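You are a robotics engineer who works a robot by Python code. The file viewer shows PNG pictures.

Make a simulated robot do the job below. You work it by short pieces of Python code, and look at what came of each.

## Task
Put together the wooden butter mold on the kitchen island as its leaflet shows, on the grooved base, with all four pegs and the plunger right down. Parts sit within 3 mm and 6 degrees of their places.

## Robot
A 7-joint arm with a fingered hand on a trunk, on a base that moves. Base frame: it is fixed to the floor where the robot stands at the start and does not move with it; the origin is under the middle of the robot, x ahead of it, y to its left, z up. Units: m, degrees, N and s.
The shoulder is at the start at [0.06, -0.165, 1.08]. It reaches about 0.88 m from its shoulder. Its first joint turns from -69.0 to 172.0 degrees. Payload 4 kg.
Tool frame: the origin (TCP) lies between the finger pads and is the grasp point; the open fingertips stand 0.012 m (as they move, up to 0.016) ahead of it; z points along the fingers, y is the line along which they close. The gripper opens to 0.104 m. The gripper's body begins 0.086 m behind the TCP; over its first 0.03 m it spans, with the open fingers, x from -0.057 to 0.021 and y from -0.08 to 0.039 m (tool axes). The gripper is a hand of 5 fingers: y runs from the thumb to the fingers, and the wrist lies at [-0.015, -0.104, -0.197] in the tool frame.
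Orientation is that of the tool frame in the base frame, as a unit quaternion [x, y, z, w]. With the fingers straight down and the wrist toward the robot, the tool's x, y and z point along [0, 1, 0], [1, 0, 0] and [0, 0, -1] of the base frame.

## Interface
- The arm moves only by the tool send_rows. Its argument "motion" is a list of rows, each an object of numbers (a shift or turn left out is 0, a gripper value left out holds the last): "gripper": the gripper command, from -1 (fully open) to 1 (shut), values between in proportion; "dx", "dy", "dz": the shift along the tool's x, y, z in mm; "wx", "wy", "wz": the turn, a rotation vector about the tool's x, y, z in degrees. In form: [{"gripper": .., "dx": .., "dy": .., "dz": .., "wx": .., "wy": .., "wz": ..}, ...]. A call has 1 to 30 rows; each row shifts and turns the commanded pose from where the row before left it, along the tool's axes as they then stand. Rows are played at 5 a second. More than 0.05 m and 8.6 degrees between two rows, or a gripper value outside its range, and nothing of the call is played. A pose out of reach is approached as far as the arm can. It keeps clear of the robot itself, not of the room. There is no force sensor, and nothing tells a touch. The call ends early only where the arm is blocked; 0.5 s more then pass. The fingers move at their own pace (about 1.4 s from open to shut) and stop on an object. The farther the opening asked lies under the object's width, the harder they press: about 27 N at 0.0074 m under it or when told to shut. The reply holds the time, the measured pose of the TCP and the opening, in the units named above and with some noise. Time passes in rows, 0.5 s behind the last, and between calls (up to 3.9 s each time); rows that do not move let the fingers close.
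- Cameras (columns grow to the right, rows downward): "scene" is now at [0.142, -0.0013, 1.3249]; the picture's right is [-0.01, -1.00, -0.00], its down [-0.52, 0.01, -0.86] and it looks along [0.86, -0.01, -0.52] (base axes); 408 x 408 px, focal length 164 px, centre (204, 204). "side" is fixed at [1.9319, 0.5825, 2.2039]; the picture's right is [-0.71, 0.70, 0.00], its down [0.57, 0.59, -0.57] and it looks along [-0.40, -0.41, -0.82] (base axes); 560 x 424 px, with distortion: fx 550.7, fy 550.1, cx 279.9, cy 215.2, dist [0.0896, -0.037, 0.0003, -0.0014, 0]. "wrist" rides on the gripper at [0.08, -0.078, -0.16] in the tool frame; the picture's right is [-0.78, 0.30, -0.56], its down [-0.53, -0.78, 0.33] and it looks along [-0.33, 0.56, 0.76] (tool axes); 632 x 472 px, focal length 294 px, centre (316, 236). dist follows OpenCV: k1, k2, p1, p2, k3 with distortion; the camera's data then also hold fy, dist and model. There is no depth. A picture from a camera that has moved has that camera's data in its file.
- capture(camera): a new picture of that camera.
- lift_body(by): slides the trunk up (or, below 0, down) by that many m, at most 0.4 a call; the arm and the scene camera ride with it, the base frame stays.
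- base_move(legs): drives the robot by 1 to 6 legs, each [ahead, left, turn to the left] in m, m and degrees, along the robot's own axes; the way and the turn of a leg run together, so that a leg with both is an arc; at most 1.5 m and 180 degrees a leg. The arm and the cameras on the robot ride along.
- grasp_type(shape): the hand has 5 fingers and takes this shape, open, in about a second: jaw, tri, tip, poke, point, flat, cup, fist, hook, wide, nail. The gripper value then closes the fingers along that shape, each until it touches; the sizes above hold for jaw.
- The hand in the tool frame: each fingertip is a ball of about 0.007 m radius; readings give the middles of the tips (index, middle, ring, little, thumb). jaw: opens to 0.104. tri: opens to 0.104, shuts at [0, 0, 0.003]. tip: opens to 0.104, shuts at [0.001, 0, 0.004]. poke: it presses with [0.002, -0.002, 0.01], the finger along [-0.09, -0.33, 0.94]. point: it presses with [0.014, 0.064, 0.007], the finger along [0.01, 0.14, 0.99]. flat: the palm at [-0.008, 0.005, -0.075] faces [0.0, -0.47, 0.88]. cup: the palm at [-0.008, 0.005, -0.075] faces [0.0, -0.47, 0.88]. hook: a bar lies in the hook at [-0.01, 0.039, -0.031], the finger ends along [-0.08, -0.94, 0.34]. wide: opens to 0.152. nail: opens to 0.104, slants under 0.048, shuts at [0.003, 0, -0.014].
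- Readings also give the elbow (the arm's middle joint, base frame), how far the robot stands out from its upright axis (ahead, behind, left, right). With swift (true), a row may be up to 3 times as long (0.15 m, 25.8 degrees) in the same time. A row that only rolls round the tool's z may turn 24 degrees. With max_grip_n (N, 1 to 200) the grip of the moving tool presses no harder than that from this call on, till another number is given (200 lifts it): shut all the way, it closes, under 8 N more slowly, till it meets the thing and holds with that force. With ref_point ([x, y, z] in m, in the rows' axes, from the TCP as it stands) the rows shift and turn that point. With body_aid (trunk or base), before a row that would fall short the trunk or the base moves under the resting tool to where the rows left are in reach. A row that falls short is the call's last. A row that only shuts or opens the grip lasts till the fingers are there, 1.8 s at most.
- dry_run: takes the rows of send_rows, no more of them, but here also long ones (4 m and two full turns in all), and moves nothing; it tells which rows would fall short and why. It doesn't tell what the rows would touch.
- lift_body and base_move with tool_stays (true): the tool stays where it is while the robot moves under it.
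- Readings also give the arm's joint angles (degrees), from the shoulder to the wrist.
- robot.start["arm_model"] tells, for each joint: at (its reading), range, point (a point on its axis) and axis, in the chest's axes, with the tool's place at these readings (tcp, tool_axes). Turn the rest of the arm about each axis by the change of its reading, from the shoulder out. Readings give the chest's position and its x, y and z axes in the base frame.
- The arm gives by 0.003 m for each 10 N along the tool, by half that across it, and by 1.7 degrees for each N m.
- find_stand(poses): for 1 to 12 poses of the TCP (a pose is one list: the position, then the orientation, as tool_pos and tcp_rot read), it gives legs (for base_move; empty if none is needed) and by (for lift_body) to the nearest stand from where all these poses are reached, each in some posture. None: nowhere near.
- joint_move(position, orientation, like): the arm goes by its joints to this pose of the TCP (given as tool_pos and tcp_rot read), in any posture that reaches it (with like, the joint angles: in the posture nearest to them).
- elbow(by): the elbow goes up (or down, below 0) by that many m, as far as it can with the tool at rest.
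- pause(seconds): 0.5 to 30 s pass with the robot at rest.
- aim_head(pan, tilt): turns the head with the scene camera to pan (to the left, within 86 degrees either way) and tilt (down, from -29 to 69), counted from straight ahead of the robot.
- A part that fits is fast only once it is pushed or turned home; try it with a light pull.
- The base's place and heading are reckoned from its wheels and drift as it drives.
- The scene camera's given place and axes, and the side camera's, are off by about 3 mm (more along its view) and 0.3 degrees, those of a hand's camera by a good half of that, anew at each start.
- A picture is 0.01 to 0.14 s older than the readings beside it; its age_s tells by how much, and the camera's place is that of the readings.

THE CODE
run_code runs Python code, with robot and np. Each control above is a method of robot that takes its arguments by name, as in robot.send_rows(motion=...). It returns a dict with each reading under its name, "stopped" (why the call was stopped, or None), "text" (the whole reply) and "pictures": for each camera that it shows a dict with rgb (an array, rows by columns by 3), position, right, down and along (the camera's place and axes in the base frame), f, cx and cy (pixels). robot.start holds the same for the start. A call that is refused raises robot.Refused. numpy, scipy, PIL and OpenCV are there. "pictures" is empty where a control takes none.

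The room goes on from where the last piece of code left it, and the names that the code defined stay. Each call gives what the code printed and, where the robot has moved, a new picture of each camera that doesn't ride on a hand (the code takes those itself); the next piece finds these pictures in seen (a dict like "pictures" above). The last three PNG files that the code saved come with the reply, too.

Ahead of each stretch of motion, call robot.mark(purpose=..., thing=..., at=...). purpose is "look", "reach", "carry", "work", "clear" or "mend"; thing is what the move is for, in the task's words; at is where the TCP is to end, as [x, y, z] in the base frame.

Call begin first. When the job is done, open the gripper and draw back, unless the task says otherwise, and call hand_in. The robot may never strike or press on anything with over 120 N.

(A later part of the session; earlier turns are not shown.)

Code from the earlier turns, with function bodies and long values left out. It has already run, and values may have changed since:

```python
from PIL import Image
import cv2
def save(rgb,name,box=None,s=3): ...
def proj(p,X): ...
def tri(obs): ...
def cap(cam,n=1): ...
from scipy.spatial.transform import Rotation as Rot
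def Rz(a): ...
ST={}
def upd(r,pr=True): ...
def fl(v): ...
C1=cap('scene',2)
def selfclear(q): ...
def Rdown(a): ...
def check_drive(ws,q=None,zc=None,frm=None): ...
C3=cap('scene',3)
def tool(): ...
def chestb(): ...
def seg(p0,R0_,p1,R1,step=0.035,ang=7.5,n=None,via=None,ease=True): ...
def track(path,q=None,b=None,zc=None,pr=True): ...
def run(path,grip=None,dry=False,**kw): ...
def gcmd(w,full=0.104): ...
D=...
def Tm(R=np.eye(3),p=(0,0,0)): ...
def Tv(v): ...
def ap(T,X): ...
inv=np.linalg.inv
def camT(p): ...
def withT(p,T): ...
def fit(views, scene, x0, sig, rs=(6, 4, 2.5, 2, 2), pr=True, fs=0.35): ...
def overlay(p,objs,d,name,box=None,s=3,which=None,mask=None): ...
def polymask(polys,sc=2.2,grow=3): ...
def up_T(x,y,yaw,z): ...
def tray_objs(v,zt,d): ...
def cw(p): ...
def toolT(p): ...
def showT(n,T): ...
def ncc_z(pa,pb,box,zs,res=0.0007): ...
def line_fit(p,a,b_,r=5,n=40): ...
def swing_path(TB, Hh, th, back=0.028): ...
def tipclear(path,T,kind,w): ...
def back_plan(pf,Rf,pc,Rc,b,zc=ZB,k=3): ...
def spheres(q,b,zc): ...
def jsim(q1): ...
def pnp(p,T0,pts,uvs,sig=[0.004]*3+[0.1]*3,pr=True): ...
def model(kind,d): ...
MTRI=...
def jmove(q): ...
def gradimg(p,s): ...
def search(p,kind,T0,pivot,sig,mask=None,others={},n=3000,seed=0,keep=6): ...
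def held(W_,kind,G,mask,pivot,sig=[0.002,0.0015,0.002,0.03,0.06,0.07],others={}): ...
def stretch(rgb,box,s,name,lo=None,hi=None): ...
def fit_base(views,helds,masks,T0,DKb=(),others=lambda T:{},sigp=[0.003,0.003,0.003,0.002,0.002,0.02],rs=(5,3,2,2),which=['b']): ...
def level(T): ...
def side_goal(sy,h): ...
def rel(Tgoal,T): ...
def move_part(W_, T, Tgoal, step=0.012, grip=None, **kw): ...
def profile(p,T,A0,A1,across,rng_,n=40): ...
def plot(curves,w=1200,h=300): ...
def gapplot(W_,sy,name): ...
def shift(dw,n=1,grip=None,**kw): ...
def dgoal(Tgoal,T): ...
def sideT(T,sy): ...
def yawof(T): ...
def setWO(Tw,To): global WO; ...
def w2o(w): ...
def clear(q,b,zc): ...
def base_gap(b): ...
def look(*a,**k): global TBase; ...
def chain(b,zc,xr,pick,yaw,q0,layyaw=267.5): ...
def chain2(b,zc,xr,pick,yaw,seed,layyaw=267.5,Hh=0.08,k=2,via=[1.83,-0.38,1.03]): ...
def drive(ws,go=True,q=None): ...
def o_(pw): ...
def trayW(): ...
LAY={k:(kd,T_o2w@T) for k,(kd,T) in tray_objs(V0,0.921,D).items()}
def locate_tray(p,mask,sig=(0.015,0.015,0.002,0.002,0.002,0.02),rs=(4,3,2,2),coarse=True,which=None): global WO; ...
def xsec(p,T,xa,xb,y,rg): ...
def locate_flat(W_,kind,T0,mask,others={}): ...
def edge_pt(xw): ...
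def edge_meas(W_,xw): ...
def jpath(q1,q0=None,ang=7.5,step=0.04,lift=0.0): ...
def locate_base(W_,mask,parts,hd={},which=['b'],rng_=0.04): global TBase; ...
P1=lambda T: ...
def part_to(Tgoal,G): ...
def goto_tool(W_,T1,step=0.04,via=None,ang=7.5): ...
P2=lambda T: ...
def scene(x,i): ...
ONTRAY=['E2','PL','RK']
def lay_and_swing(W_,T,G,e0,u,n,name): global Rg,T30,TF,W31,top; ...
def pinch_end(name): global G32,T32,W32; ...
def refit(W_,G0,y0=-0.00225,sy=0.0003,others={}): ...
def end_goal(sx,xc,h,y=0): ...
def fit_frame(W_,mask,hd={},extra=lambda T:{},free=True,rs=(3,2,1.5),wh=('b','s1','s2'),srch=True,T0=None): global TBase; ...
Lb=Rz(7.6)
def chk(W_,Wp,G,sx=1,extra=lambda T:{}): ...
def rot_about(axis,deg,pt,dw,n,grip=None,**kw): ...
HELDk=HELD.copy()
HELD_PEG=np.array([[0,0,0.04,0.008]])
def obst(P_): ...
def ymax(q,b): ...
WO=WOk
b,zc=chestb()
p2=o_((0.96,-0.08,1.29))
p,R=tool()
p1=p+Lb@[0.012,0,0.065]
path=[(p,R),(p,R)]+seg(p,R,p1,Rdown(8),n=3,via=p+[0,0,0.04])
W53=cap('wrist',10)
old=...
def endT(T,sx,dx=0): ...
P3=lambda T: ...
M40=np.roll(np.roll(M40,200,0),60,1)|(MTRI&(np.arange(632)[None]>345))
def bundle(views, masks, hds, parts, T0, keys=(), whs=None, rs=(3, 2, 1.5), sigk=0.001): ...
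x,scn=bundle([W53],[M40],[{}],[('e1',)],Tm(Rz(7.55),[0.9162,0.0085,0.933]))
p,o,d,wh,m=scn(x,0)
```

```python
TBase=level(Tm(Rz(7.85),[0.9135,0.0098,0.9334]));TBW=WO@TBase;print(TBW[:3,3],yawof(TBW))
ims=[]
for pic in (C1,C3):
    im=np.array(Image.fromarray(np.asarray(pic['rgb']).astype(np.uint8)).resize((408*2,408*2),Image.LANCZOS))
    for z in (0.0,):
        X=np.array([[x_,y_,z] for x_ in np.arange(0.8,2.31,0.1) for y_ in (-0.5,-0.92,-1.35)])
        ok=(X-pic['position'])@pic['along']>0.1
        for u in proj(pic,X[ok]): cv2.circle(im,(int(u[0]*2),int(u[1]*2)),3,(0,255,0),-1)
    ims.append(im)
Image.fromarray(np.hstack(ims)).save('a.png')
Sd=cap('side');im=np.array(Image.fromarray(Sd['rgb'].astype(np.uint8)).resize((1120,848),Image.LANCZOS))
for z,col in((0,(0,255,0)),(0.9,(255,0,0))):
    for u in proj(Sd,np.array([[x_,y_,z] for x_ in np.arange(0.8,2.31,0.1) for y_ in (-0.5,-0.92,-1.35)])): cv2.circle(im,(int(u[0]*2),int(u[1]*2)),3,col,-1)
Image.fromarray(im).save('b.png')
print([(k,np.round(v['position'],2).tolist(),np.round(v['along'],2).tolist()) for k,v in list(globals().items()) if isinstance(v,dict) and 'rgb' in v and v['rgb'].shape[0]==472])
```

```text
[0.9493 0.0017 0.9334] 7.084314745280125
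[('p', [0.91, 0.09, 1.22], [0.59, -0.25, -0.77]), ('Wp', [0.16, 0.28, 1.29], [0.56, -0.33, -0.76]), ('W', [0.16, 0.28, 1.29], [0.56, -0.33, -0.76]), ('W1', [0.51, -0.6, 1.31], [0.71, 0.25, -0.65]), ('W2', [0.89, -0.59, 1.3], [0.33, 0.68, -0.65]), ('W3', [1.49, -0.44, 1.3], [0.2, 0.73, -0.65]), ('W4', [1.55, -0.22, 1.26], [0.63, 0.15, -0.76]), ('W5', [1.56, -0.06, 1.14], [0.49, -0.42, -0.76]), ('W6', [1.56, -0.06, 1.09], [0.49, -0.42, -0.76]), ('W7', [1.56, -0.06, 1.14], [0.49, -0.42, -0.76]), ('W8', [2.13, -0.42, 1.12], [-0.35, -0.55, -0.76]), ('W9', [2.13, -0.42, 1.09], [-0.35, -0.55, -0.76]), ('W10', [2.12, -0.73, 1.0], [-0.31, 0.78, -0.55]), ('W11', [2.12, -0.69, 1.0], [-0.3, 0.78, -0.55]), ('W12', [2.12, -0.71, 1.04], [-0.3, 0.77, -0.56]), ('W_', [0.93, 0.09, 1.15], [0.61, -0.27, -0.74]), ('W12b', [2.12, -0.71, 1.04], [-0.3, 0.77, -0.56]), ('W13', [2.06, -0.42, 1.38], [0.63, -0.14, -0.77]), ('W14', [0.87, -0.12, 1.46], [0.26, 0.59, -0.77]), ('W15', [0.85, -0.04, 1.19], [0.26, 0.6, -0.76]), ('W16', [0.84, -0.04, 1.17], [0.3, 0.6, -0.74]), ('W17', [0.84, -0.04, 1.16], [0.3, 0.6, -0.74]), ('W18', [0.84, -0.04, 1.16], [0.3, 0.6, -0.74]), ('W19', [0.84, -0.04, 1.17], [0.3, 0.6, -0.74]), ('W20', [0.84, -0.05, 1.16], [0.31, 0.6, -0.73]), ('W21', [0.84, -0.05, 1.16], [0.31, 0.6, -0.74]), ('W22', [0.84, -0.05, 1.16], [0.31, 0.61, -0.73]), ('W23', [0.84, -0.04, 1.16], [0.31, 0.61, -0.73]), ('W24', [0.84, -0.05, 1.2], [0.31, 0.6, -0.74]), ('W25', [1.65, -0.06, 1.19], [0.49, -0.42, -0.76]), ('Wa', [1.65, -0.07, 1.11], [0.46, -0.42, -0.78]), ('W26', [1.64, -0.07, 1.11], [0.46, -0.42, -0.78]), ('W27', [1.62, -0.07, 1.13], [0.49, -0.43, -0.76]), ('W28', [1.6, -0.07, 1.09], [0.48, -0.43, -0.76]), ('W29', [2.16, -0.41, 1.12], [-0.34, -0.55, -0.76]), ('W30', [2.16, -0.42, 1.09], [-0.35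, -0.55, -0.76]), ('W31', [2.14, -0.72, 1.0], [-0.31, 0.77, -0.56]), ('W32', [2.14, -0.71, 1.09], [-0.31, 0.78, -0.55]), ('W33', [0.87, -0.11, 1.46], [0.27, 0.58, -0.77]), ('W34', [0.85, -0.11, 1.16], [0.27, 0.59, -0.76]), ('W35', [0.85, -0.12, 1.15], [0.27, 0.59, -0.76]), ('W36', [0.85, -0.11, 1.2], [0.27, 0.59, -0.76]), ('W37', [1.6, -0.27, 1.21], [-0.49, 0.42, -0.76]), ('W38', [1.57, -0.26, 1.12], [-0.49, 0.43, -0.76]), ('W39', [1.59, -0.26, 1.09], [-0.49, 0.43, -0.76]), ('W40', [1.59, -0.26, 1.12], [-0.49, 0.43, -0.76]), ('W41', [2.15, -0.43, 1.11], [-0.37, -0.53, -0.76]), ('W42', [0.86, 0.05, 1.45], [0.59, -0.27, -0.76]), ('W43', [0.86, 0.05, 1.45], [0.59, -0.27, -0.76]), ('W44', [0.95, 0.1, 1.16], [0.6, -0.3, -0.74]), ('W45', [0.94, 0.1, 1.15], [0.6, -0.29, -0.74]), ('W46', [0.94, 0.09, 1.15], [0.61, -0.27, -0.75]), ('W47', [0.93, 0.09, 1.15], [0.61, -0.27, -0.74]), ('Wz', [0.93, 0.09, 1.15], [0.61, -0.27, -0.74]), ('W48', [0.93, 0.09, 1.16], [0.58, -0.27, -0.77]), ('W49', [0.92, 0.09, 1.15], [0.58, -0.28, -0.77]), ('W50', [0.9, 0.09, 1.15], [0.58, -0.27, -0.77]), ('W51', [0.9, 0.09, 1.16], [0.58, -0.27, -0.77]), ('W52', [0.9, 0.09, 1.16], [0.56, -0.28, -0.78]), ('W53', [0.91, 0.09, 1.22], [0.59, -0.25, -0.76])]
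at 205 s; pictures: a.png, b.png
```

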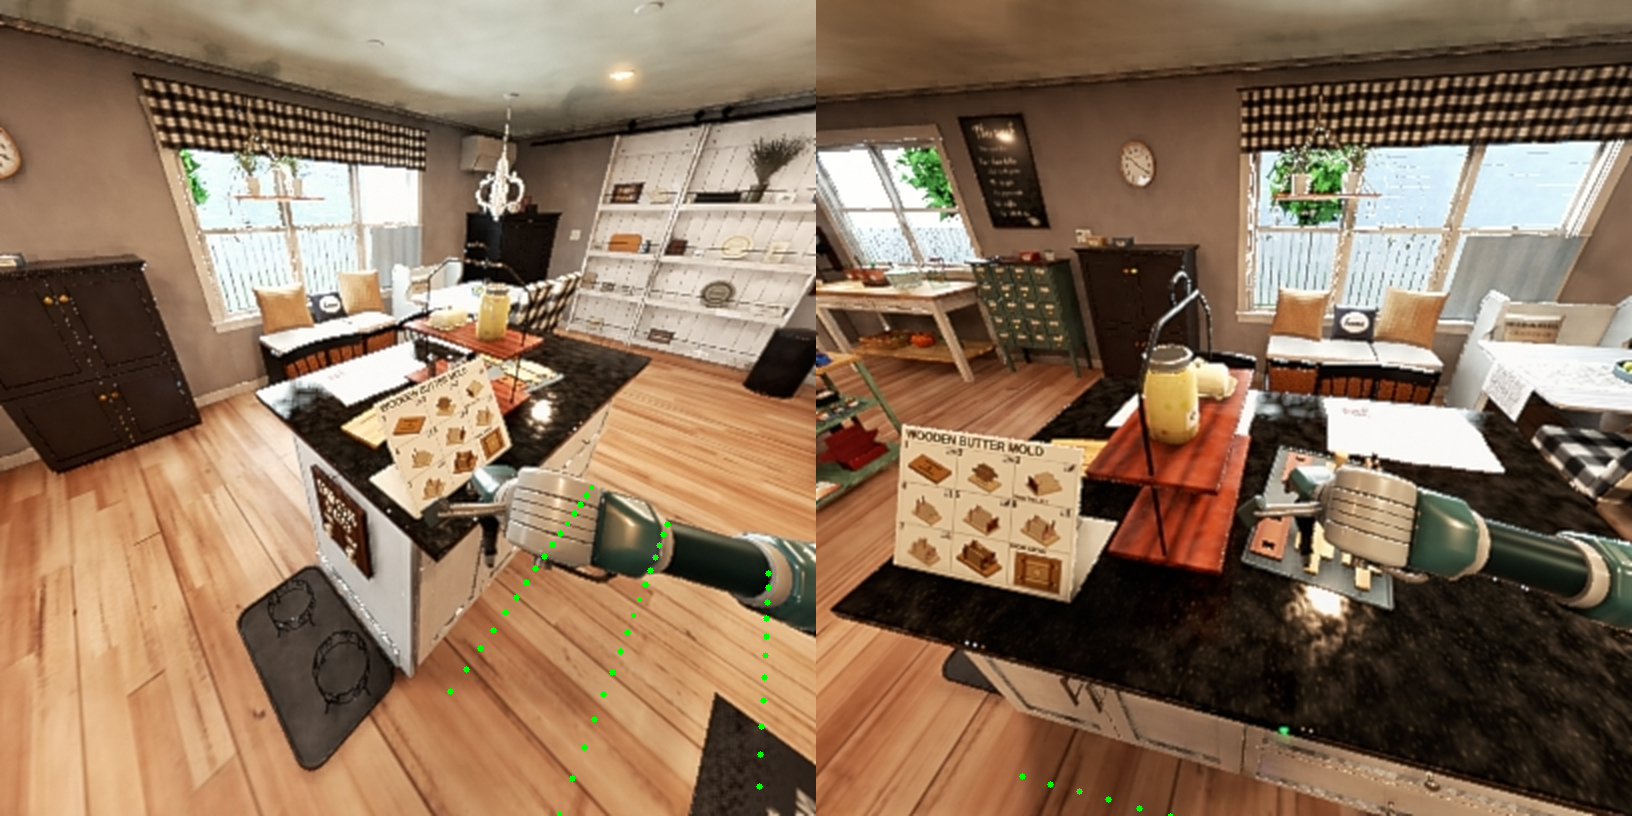

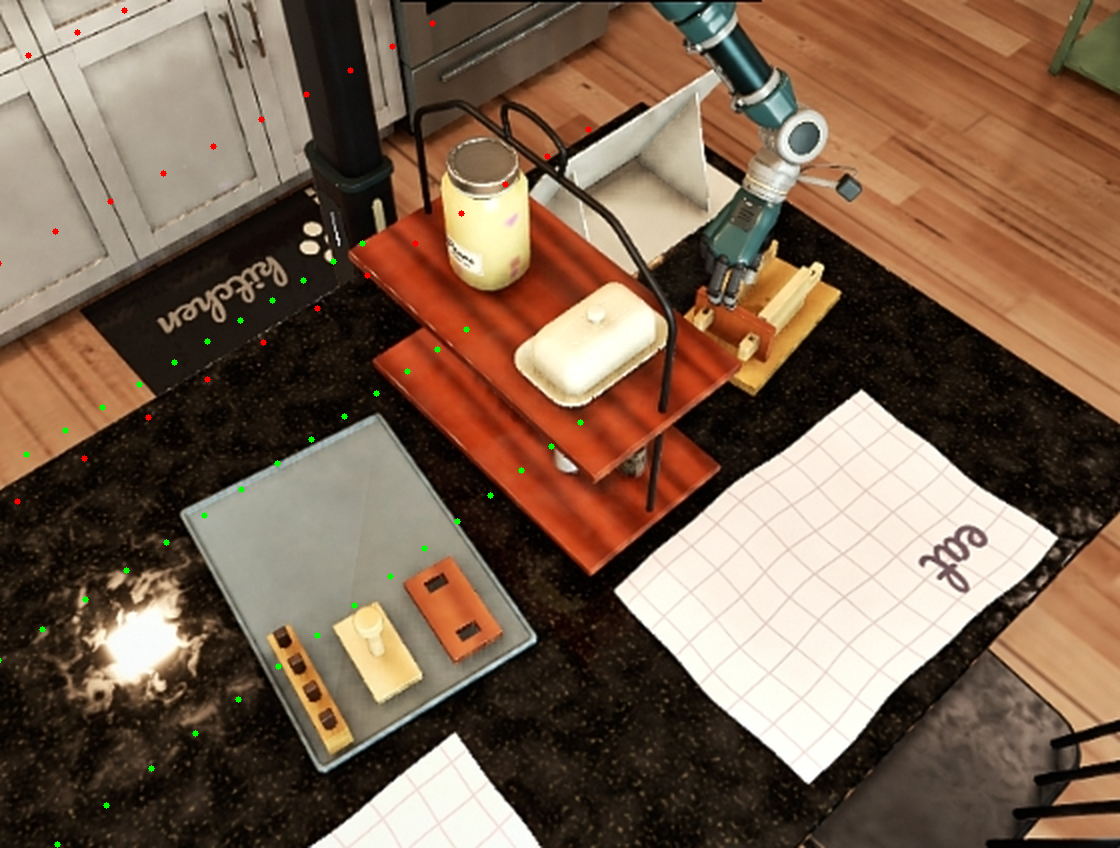

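```python
p,R=tool();p2=o_((0.96,-0.08,1.29))
path=seg(p,R,p2,Rdown(25.8),step=0.04,via=[p[0],p[1],1.24]);qs=track(path)
run(path,grip=-1)
robot.mark(purpose='reach',thing='first peg',at=fl(o_([1.779,-0.044,0.988])))
upd(robot.grasp_type(shape='tip'));print(ST['fingertips'])
RS=(1.96,-0.75,178);MS=(1.05,-0.716,177)
TORACK=[(1.10,-1.08,177),(1.70,-1.10,178),RS]
legs=check_drive([w2o(w) for w in TORACK],frm=chestb()[0])
```

```text
track n 9 err 0.0 clear 0.086 ('up', 21) at 1 jm 5 qend [ 10. 142. -58. 103. -71.  74. -51.]
t 207.9 stop None pos [0.9239, -0.0717, 1.2925] rot [0.532, 0.847, -0.002, 0.003] w 0.101 q [15.9, 138.9, -56.8, 102.5, -75.3, 79.7, -49.9] base [1.0372, -0.7133, 177.2] chest [1.0389, -0.7063, 1.4083]
  err mm [-1.4  0.   2.5] deg [-0.38 -0.17 -0.07] elbow [1.0541, -0.3073, 1.6467]
t 208.8 stop None pos [0.9238, -0.0718, 1.2924] rot [0.532, 0.847, -0.002, 0.003] w 0.0999 q [15.9, 138.9, -56.8, 102.5, -75.3, 79.7, -49.9] base [1.0372, -0.7133, 177.2] chest [1.0387, -0.7063, 1.4083]
[[0.0005, 0.0538, 0.0039], [-0.0085, -0.0038, -0.0414], [-0.0255, -0.0074, -0.0545], [-0.0361, -0.0099, -0.0623], [0.0, -0.0602, 0.0017]]
leg [-0.055  0.361  0.316] min clear 0.097 ('leaf', 23) at 7 base gap 0.032 ymin -1.07
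leg [-0.6   -0.006  1.   ] min clear 0.106 ('arch', 16) at 14 base gap 0.389 ymin -1.082
leg [-0.248 -0.359  0.   ] min clear 0.176 ('arch', 16) at 1 base gap 0.028 ymin -1.082
at 209 s; pictures: scene, side
```

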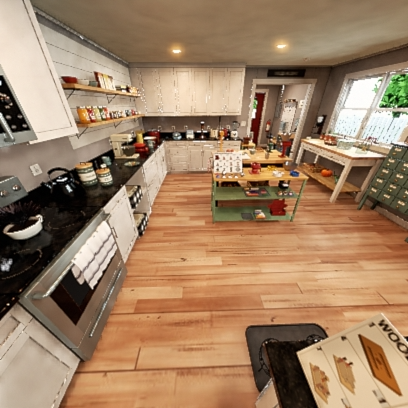

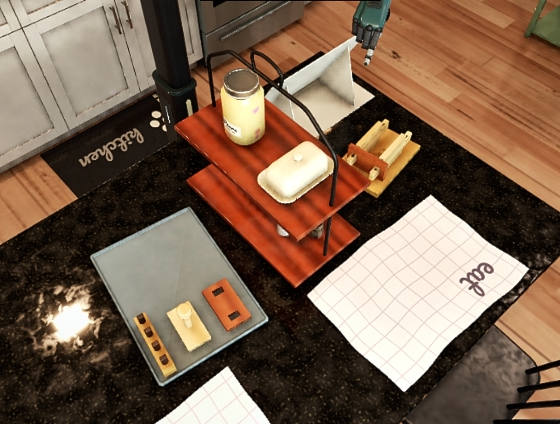

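```python
qT=np.array(ST['joint angles']);pT=ap(inv(Tm(Rz(chestb()[0][2]),[*chestb()[0][:2],0])),tool()[0]);print(pT)
RS=(1.95,-0.772,178)
TORACK=[(1.11,-1.06,177),(1.68,-1.08,177.5),RS]
drive(TORACK)
W54=cap('wrist',5)
OW=inv(WO);o={k:(LAY[k][0],OW@LAY[k][1]) for k in ONTRAY}
overlay(cw(W54),o,D,'a.png',None,2)
```

```text
[ 0.143  -0.6288  1.2924]
leg [-0.064  0.341  0.316] min clear 0.097 ('leaf', 22) at 10 base gap 0.032 ymin -1.05
leg [-0.57  -0.007  0.5  ] min clear 0.086 ('arch', 16) at 14 base gap 0.372 ymin -1.062
leg [-0.258 -0.318  0.5  ] min clear 0.153 ('arch', 16) at 0 base gap 0.05 ymin -1.062
t 217.4 stop None pos [1.7925, -0.1203, 1.2912] rot [0.523, 0.852, -0.001, 0.001] w 0.0999 q [16.1, 139.1, -57.0, 102.8, -75.4, 79.4, -49.9] base [1.9202, -0.7609, 178.6] chest [1.9204, -0.7549, 1.4098]
at 217 s; pictures: scene, side, a.png
```

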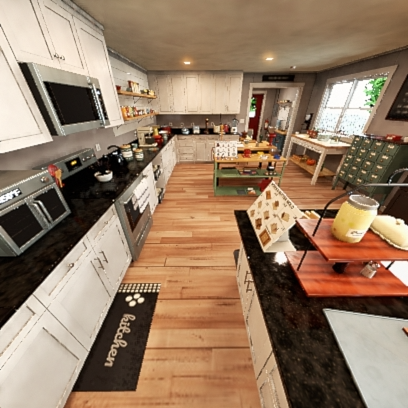

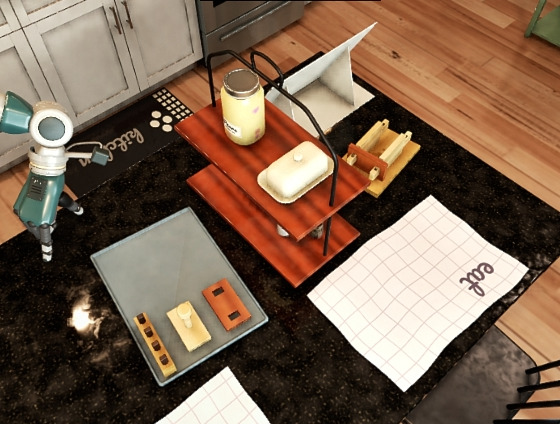

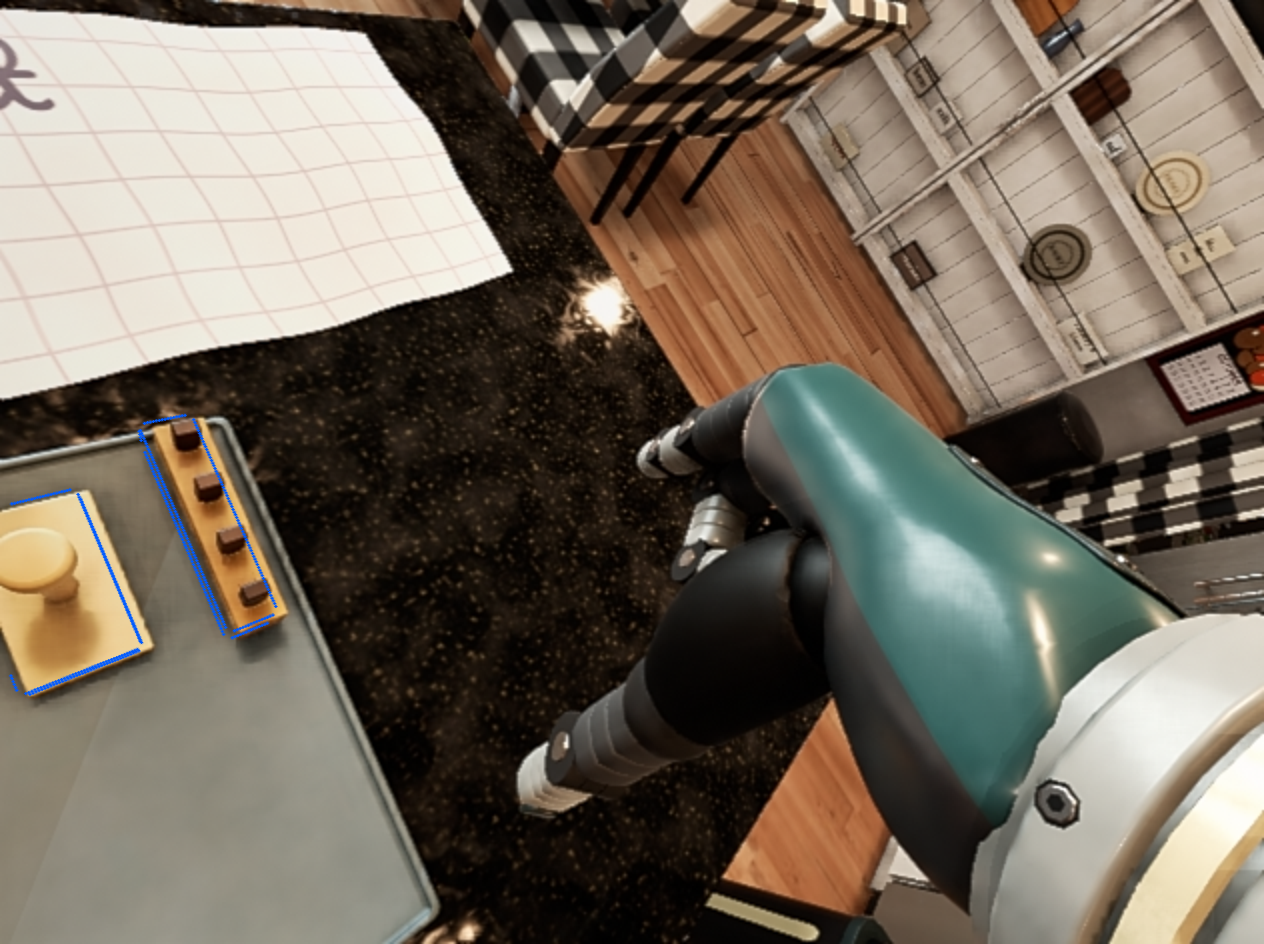

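```python
MTIPO=polymask([[(630,450),(690,400),(770,360),(850,360),(960,440),(1180,610),(1264,610),(1264,944),(700,944),(700,760),(600,810),(520,825),(505,760),(640,660),(665,560),(690,490),(640,485)]],sc=2.0)
o=locate_tray(cw(W54),MTIPO,which=['PL','RK'])
TR=o['RK'][1];showT('rack',TR)
overlay(cw(W54),o,D,'a.png',(0,195,170,360),7)
pg=ap(TR,[-0.06,0,0]);yr=yawof(TR)
ph=np.array([pg[0],pg[1],1.035]);p,R=tool()
path=seg(p,R,ph,Rdown(yr),step=0.04,via=[ph[0],ph[1]-0.01,1.16]);qs=track(path);print(np.round(qs[::2]))
```

```text
fit [((0, 'PL'), 73, 0.18), ((0, 'RK'), 115, 0.59)]
  drift [ 4.6 -3.5  1. ] [-0.05  0.39 -0.28]
  robot in world [ 1.945 -0.772] 178.1
rack p [1759.2   30.5  921. ] axes x [ 0.177  0.984 -0.002] y [-0.984  0.177  0.007] z [0.007 0.001 1.   ]
track n 9 err 0.0 clear 0.03 ('rack', 22) at 8 jm 11 qend [  10.  108.  -73.   88. -122.   35.  -58.]
[[  15.  136.  -57.  102.  -78.   77.  -51.]
 [  14.  128.  -61.   99.  -89.   66.  -55.]
 [  12.  120.  -65.   96. -100.   55.  -58.]
 [  11.  113.  -69.   92. -111.   44.  -60.]
 [  10.  108.  -73.   88. -122.   35.  -58.]]
at 217 s; pictures: a.png
```

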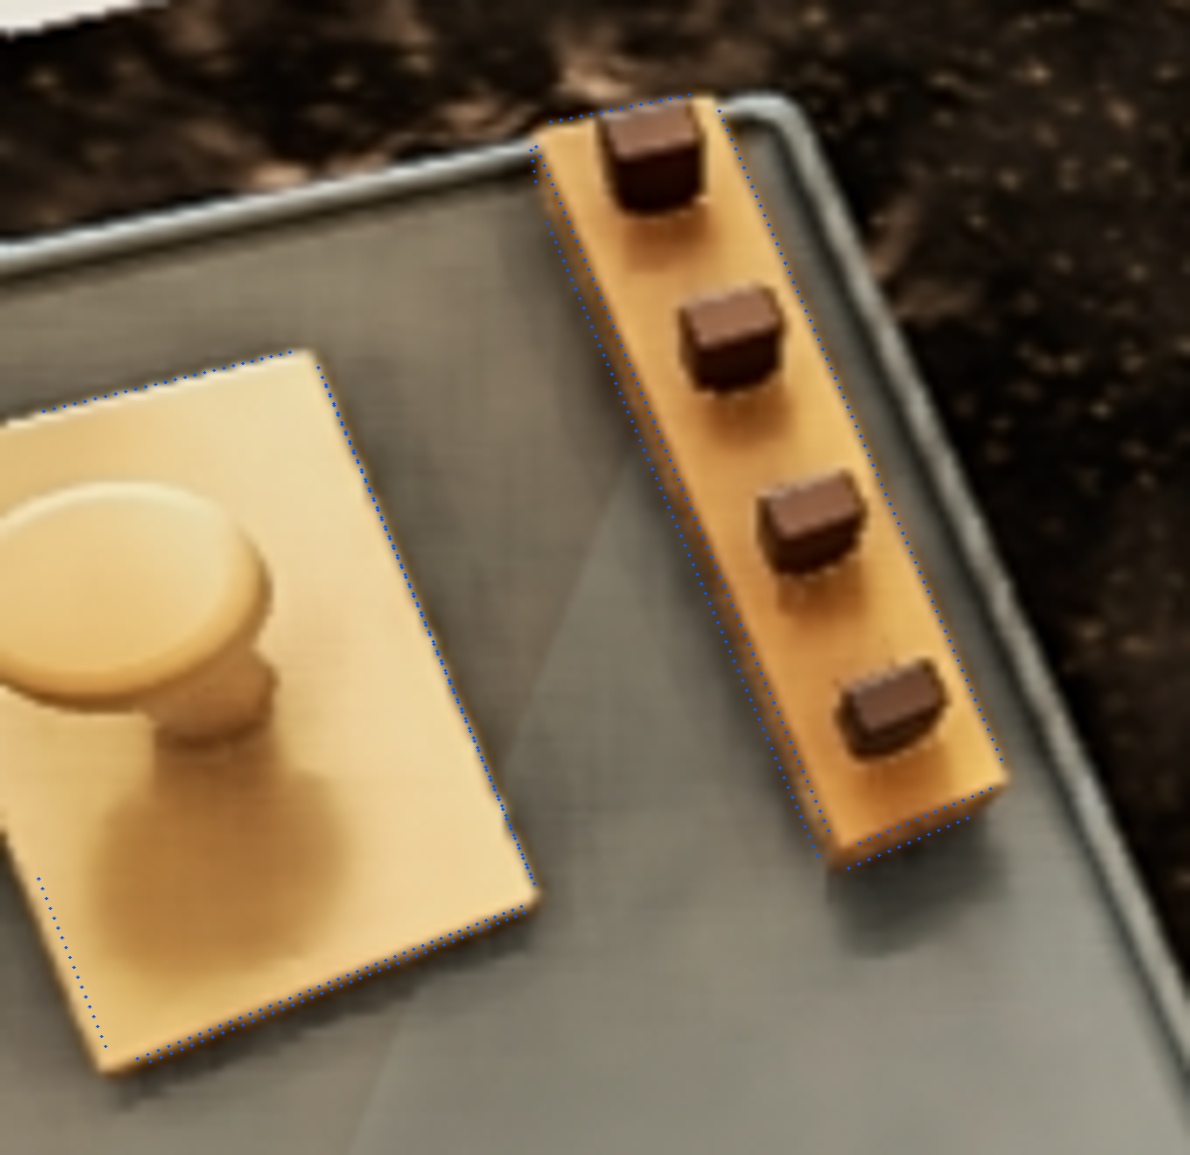

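```python
ph=np.array([pg[0],pg[1],1.025]);p,R=tool()
path=seg(p,R,ph,Rdown(yr),step=0.04,via=[ph[0],ph[1]-0.01,1.16])
run(path,grip=gcmd(0.024));print(ST['fingertips'])
W55=cap('wrist',10)
overlay(cw(W55),o,D,'a.png',None,2)
save(W55['rgb'],'b.png',(200,190,380,380),6)
```

```text
t 220.1 stop None pos [1.7473, -0.0289, 1.0256] rot [0.088, 0.996, 0.0, -0.003] w 0.0243 q [8.9, 107.2, -73.1, 88.1, -123.9, 34.3, -55.6] base [1.9203, -0.7608, 178.6] chest [1.92, -0.7544, 1.4098]
  err mm [-1.3 -0.3  0.6] deg [0.03 0.34 0.08] elbow [1.8774, -0.263, 1.4918]
[[-0.0003, 0.0189, 0.0038], [-0.0088, -0.003, -0.0471], [-0.0255, -0.0074, -0.0545], [-0.0362, -0.0082, -0.0622], [0.0, -0.0207, 0.0029]]
at 220 s; pictures: scene, side, a.png, b.png
```

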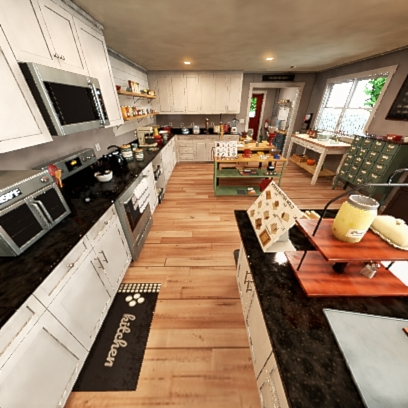

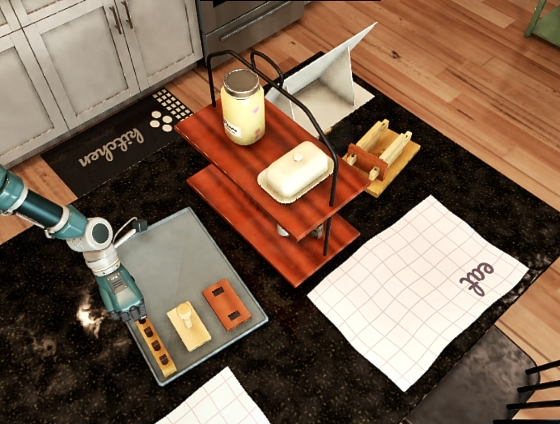

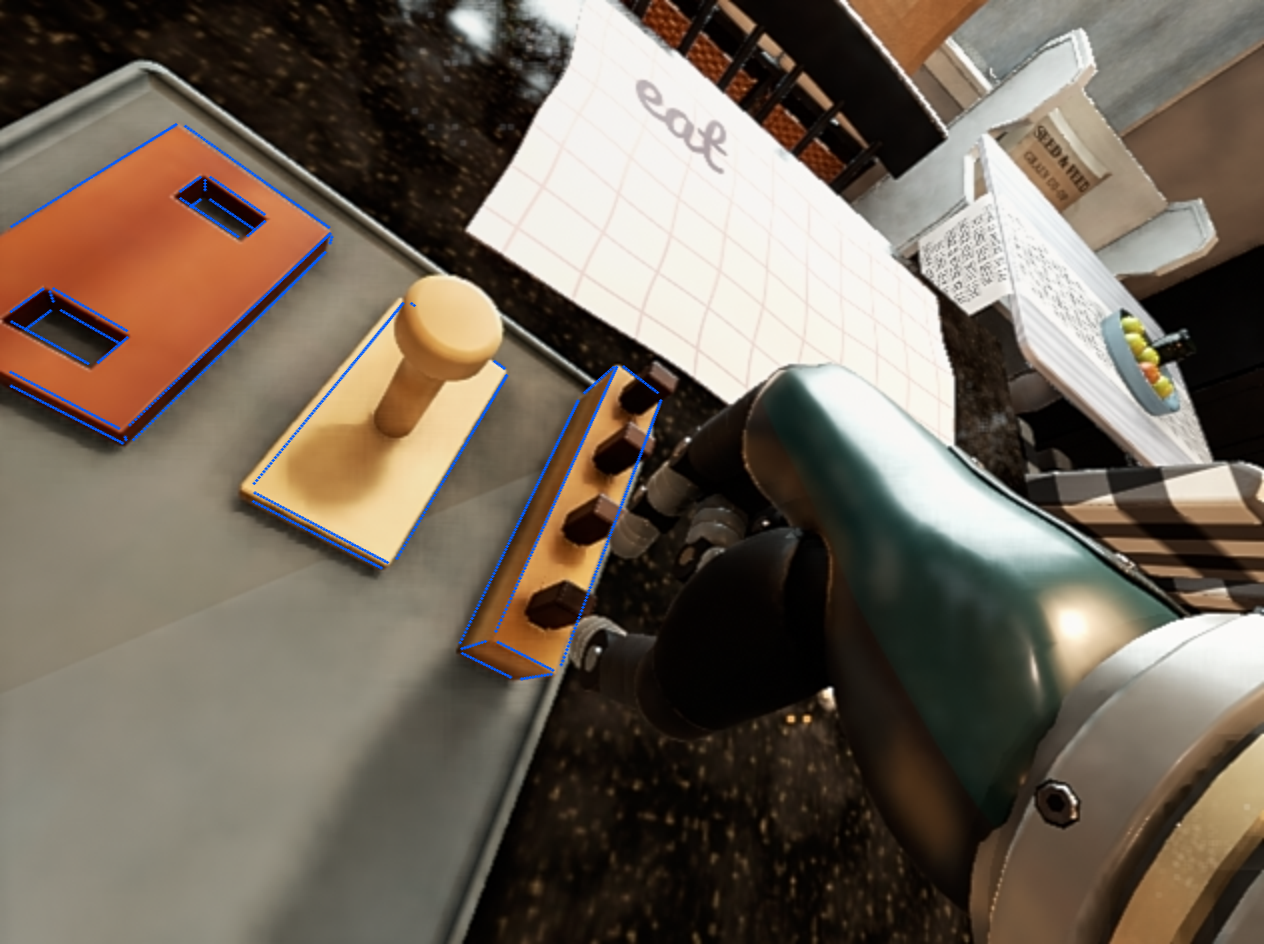

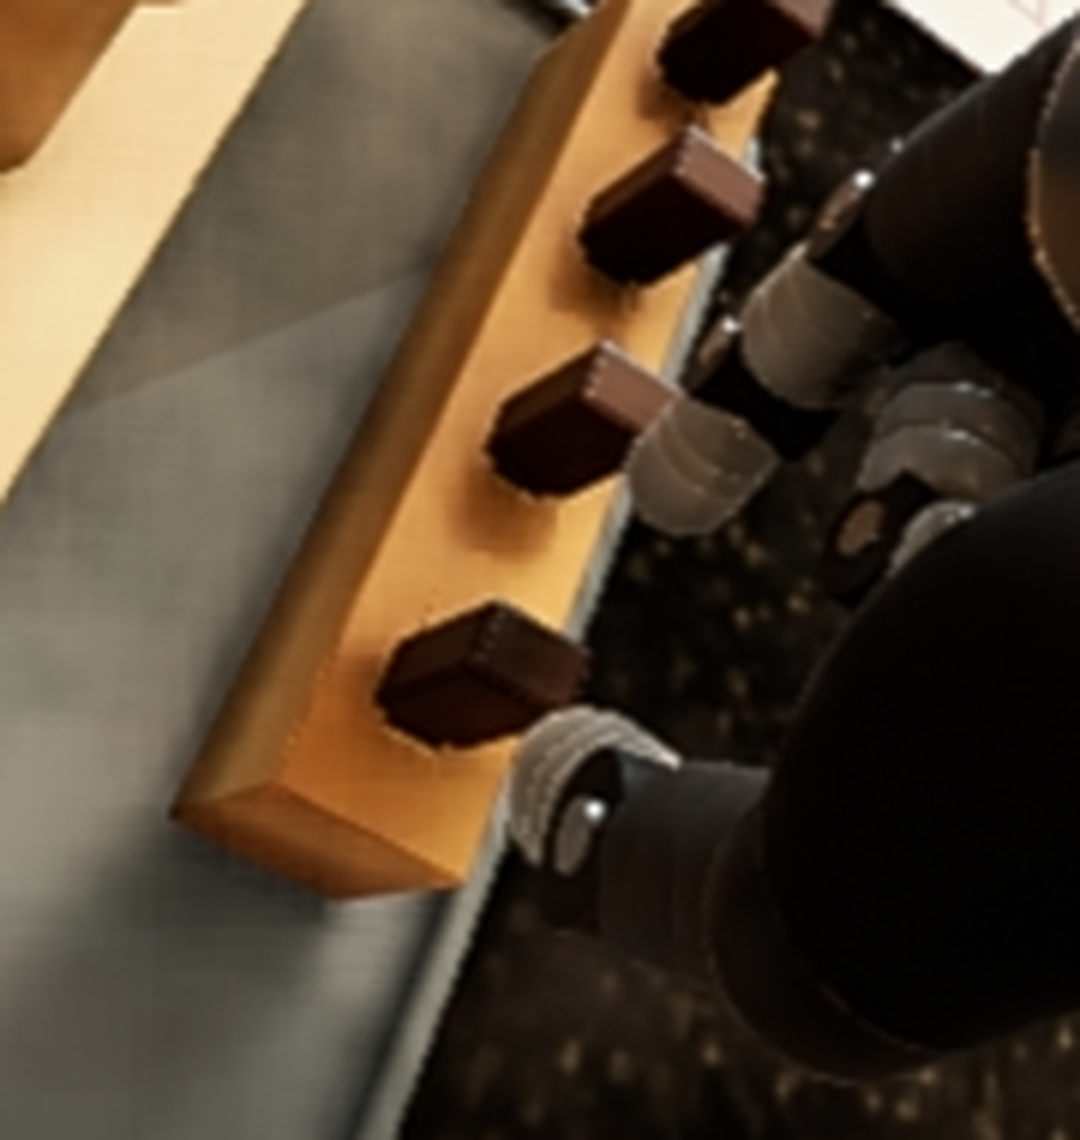

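```python
MTIP=polymask([[(605,520),(680,430),(770,360),(850,360),(960,440),(1180,610),(1264,610),(1264,944),(700,944),(700,760),(640,720),(580,700),(565,640),(590,612),(650,630),(660,570),(612,565)]],sc=2.0,grow=1)
PEGS=[0,1,2,3]
def fit_rack(views,masks,T0,keys=(),rs=(4,3,2,1.5),pegs=None,sigp=0.003):
    pegs=PEGS if pegs is None else pegs
    nk=len(keys);n=6+nk+12;x0=np.r_[np.zeros(6),[D[k] for k in keys],np.zeros(12),np.zeros(6*len(views))]
    sig=np.r_[sigp,sigp,0.001,0.001,0.001,0.02,np.full(nk,0.003),[0.0006,0.0006,0.04]*4,np.tile([0.0006]*3+[0.002]*3,len(views))]
    def scene(x,i):
        d=dict(D);d.update(zip(keys,x[6:6+nk]));T=T0@Tv(x[:6]);o={'RK':('rack',T)};z=x[6+nk:n].reshape(4,3)
        for j in pegs: o['p%d'%j]=('peg',T@Tm(Rz(np.degrees(z[j,2])),[(j-1.5)*d['RP']+z[j,0],z[j,1],d['RH']+d['gh']]))
        p=withT(views[i],camT(cw(views[i]))@Tv(x[n+6*i:n+6*i+6]));return p,o,d,list(o),masks[i]
    x=fit(views,scene,x0,sig,rs=rs);T=T0@Tv(x[:6])
    print('rack',np.round(T[:3,3]*1000,1),round(yawof(T),2),{k:float(round(v*1000,2)) for k,v in zip(keys,x[6:6+nk])})
    print('pegs',np.round(x[6+nk:n].reshape(4,3)*[1e3,1e3,57.3],2).tolist());print('cams',np.round(x[n:].reshape(-1,6)*[1e3,1e3,1e3,57.3,57.3,57.3],2).tolist())
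    return x,scene
for (u0,u1) in [((732,315),(720,170)),((810,505),(632,388)),((890,698),(530,662))]:
    print(tri([(cw(W54),u0[0]/7,195+u0[1]/7),(cw(W55),200+u1[0]/6,190+u1[1]/6)]))
keys=('RL','RW','RH','ga','gb','gh','RP')
x,scn=fit_rack([W54,W55],[MTIPO,MTIP],level(TR),keys)
p,o2,d,wh,m=scn(x,1);overlay(p,o2,d,'a.png',(220,170,360,350),7,mask=m)
p,o2,d,wh,m=scn(x,0);overlay(p,o2,d,'b.png',(50,195,170,330),8,mask=m)
```

```text
(array([1.7631, 0.052 , 0.9919]), [array([-0.3, -0.1]), array([0.2, 0.4])])
(array([1.7558, 0.0128, 0.9908]), [array([-0.1, -0. ]), array([0.1, 0.2])])
(array([ 1.7489, -0.0273,  0.9899]), [array([0.6, 0.3]), array([-0.3, -1.1])])
fit [((0, 'RK'), 109, 0.07), ((0, 'p0'), 11, 0.37), ((0, 'p1'), 11, 0.4), ((0, 'p2'), 11, 0.37), ((0, 'p3'), 8, 0.32), ((1, 'RK'), 154, 0.07), ((1, 'p0'), 30, 0.15), ((1, 'p1'), 22, 0.16), ((1, 'p2'), 26, 0.06), ((1, 'p3'), 25, 0.17)]
rack [1758.6   29.7  921. ] 79.82 {'RL': 156.8, 'RW': 29.78, 'RH': 42.39, 'ga': 8.56, 'gb': 14.81, 'gh': 31.35, 'RP': 39.78}
pegs [[0.27, 0.29, -3.14], [0.05, 0.51, -3.02], [-0.02, 0.67, -1.47], [0.32, 0.57, -1.43]]
cams [[0.05, 0.26, -0.16, -0.15, -0.05, 0.03], [0.14, -0.1, 0.37, 0.03, -0.0, -0.04]]
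at 220 s; pictures: a.png, b.png
```

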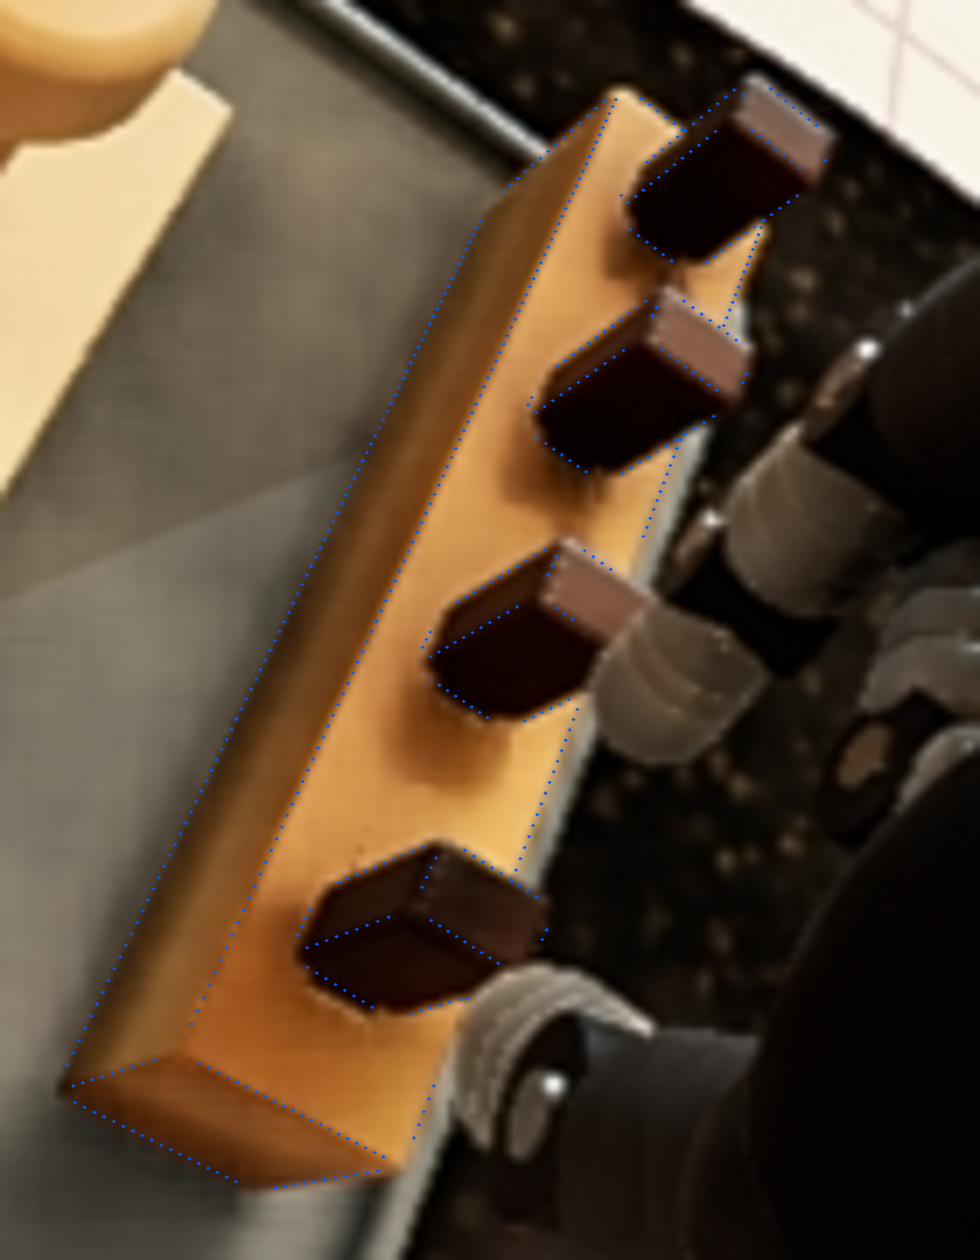

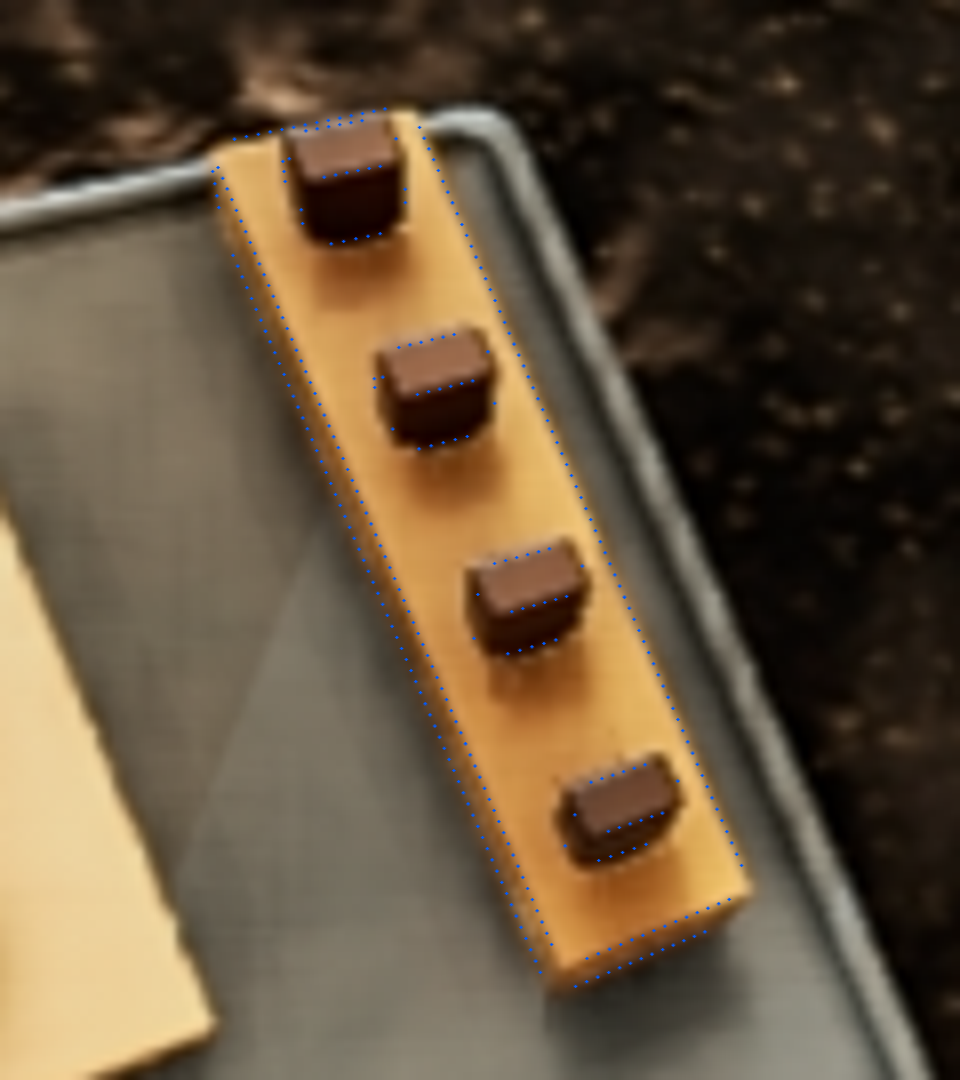

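```python
D.update(RL=0.1568,RW=0.0298,RH=0.0424,ga=0.009,gb=0.015,gh=0.030,RP=0.0399)
x,scn=fit_rack([W55],[MTIP],level(scn(x,1)[1]['RK'][1]))
p,o2,d,wh,m=scn(x,0);dC=camT(cw(W55))@inv(camT(p))   # into this picture's own camera frame
Tp=dC@o2['p0'][1];showT('peg',Tp)
def peg_grasp(Tp,yaw):
    R=Rdown(yaw);return Tm(R,Tp[:3,3]+[0,0,-0.0055]-R[:,1]*(-0.0009))
Tg=peg_grasp(Tp,yr-1)
run(goto_tool(W55,Tg,step=0.013))
W56=cap('wrist',6)
x,scn=fit_rack([W56],[MTIP],level(o2['RK'][1]))
p,o2,d,wh,m=scn(x,0);dC=camT(cw(W56))@inv(camT(p));Tp=dC@o2['p0'][1]
print('peg in tool',np.round((inv(toolT(W56))@Tp)[:3,3]*1000,1),np.round((inv(toolT(W56))@Tp)[:3,0],3))
overlay(p,o2,d,'a.png',(230,170,370,350),7,mask=m)
```

```text
fit [((0, 'RK'), 153, 0.06), ((0, 'p0'), 26, 0.31), ((0, 'p1'), 21, 0.25), ((0, 'p2'), 25, 0.24), ((0, 'p3'), 22, 0.13)]
rack [1758.3   29.4  921.7] 79.74 {}
pegs [[0.73, -0.08, -2.14], [0.02, 0.46, -4.62], [0.2, 0.45, -1.47], [0.85, 0.34, -0.46]]
cams [[-0.08, 0.05, 0.14, 0.03, 0.02, 0.01]]
peg p [1747.8  -28.9  994.2] axes x [ 0.215  0.977 -0.001] y [-0.977  0.215  0.   ] z [0.    0.001 1.   ]
t 221.4 stop None pos [1.7486, -0.0256, 0.9864] rot [0.093, 0.996, -0.001, 0.004] w 0.0243 q [8.2, 101.2, -72.9, 83.2, -126.3, 34.9, -54.3] base [1.9203, -0.7608, 178.6] chest [1.9197, -0.7531, 1.4097]
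  err mm [ 1.   2.7 -1.7] deg [-0.17 -0.56  0.27] elbow [1.8742, -0.2542, 1.458]
fit [((0, 'RK'), 142, 0.07), ((0, 'p0'), 23, 0.19), ((0, 'p1'), 8, 0.05), ((0, 'p2'), 25, 0.17), ((0, 'p3'), 31, 0.23)]
rack [1759.2   29.   922. ] 79.79 {}
pegs [[0.56, -0.01, 2.73], [0.35, 0.04, -1.0], [0.14, 0.23, -2.9], [-0.02, 0.57, -0.35]]
cams [[-0.07, 0.0, 0.05, 0.16, -0.01, 0.07]]
peg in tool [-0.3 -3.  -6.4] [0.058 0.998 0.003]
at 221 s; pictures: scene, side, a.png
```

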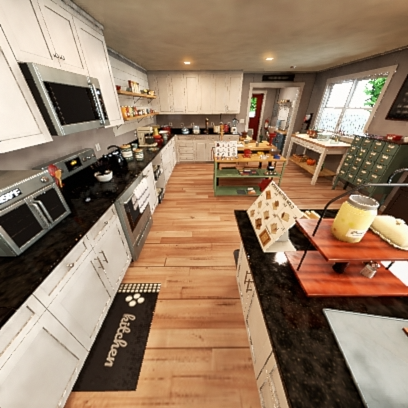

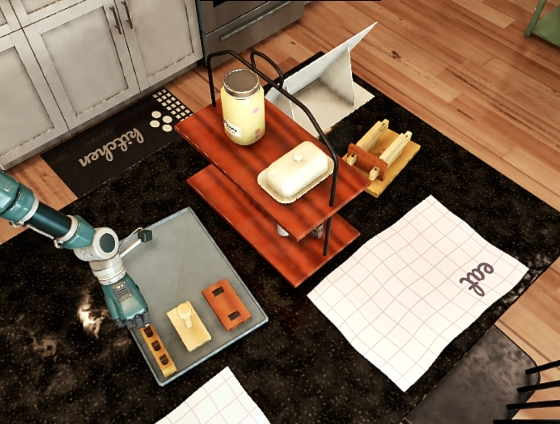

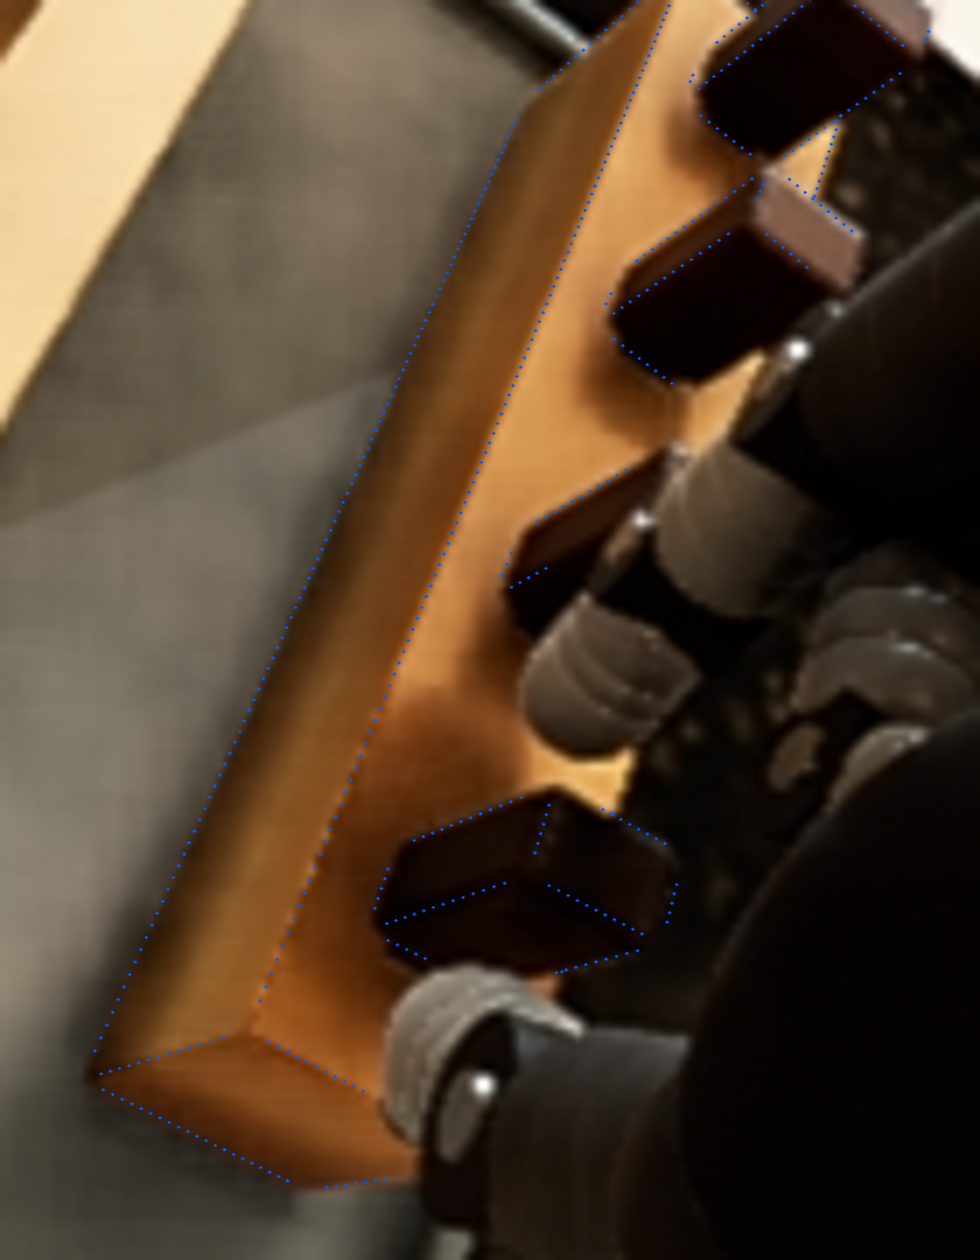

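```python
upd(robot.send_rows(motion=[{'dx':-0.3,'dy':-2.0,'dz':-0.4,'gripper':gcmd(0.016)},{'gripper':1}],max_grip_n=10));print(ST['fingertips'])
W57=cap('wrist',6)
save(W57['rgb'],'a.png',(230,230,370,350),8)
```

```text
t 223.6 stop None pos [1.7471, -0.029, 0.989] rot [0.093, 0.996, -0.001, 0.003] w 0.0066 q [8.3, 101.5, -73.0, 84.0, -126.8, 35.2, -53.5] base [1.9203, -0.7608, 178.6] chest [1.9197, -0.7529, 1.4097]
[[0.0014, 0.0098, 0.0037], [-0.0089, -0.0032, -0.0567], [-0.0243, -0.0062, -0.0642], [-0.037, -0.0059, -0.0691], [-0.0003, -0.0111, 0.0027]]
at 224 s; pictures: scene, side, a.png
```

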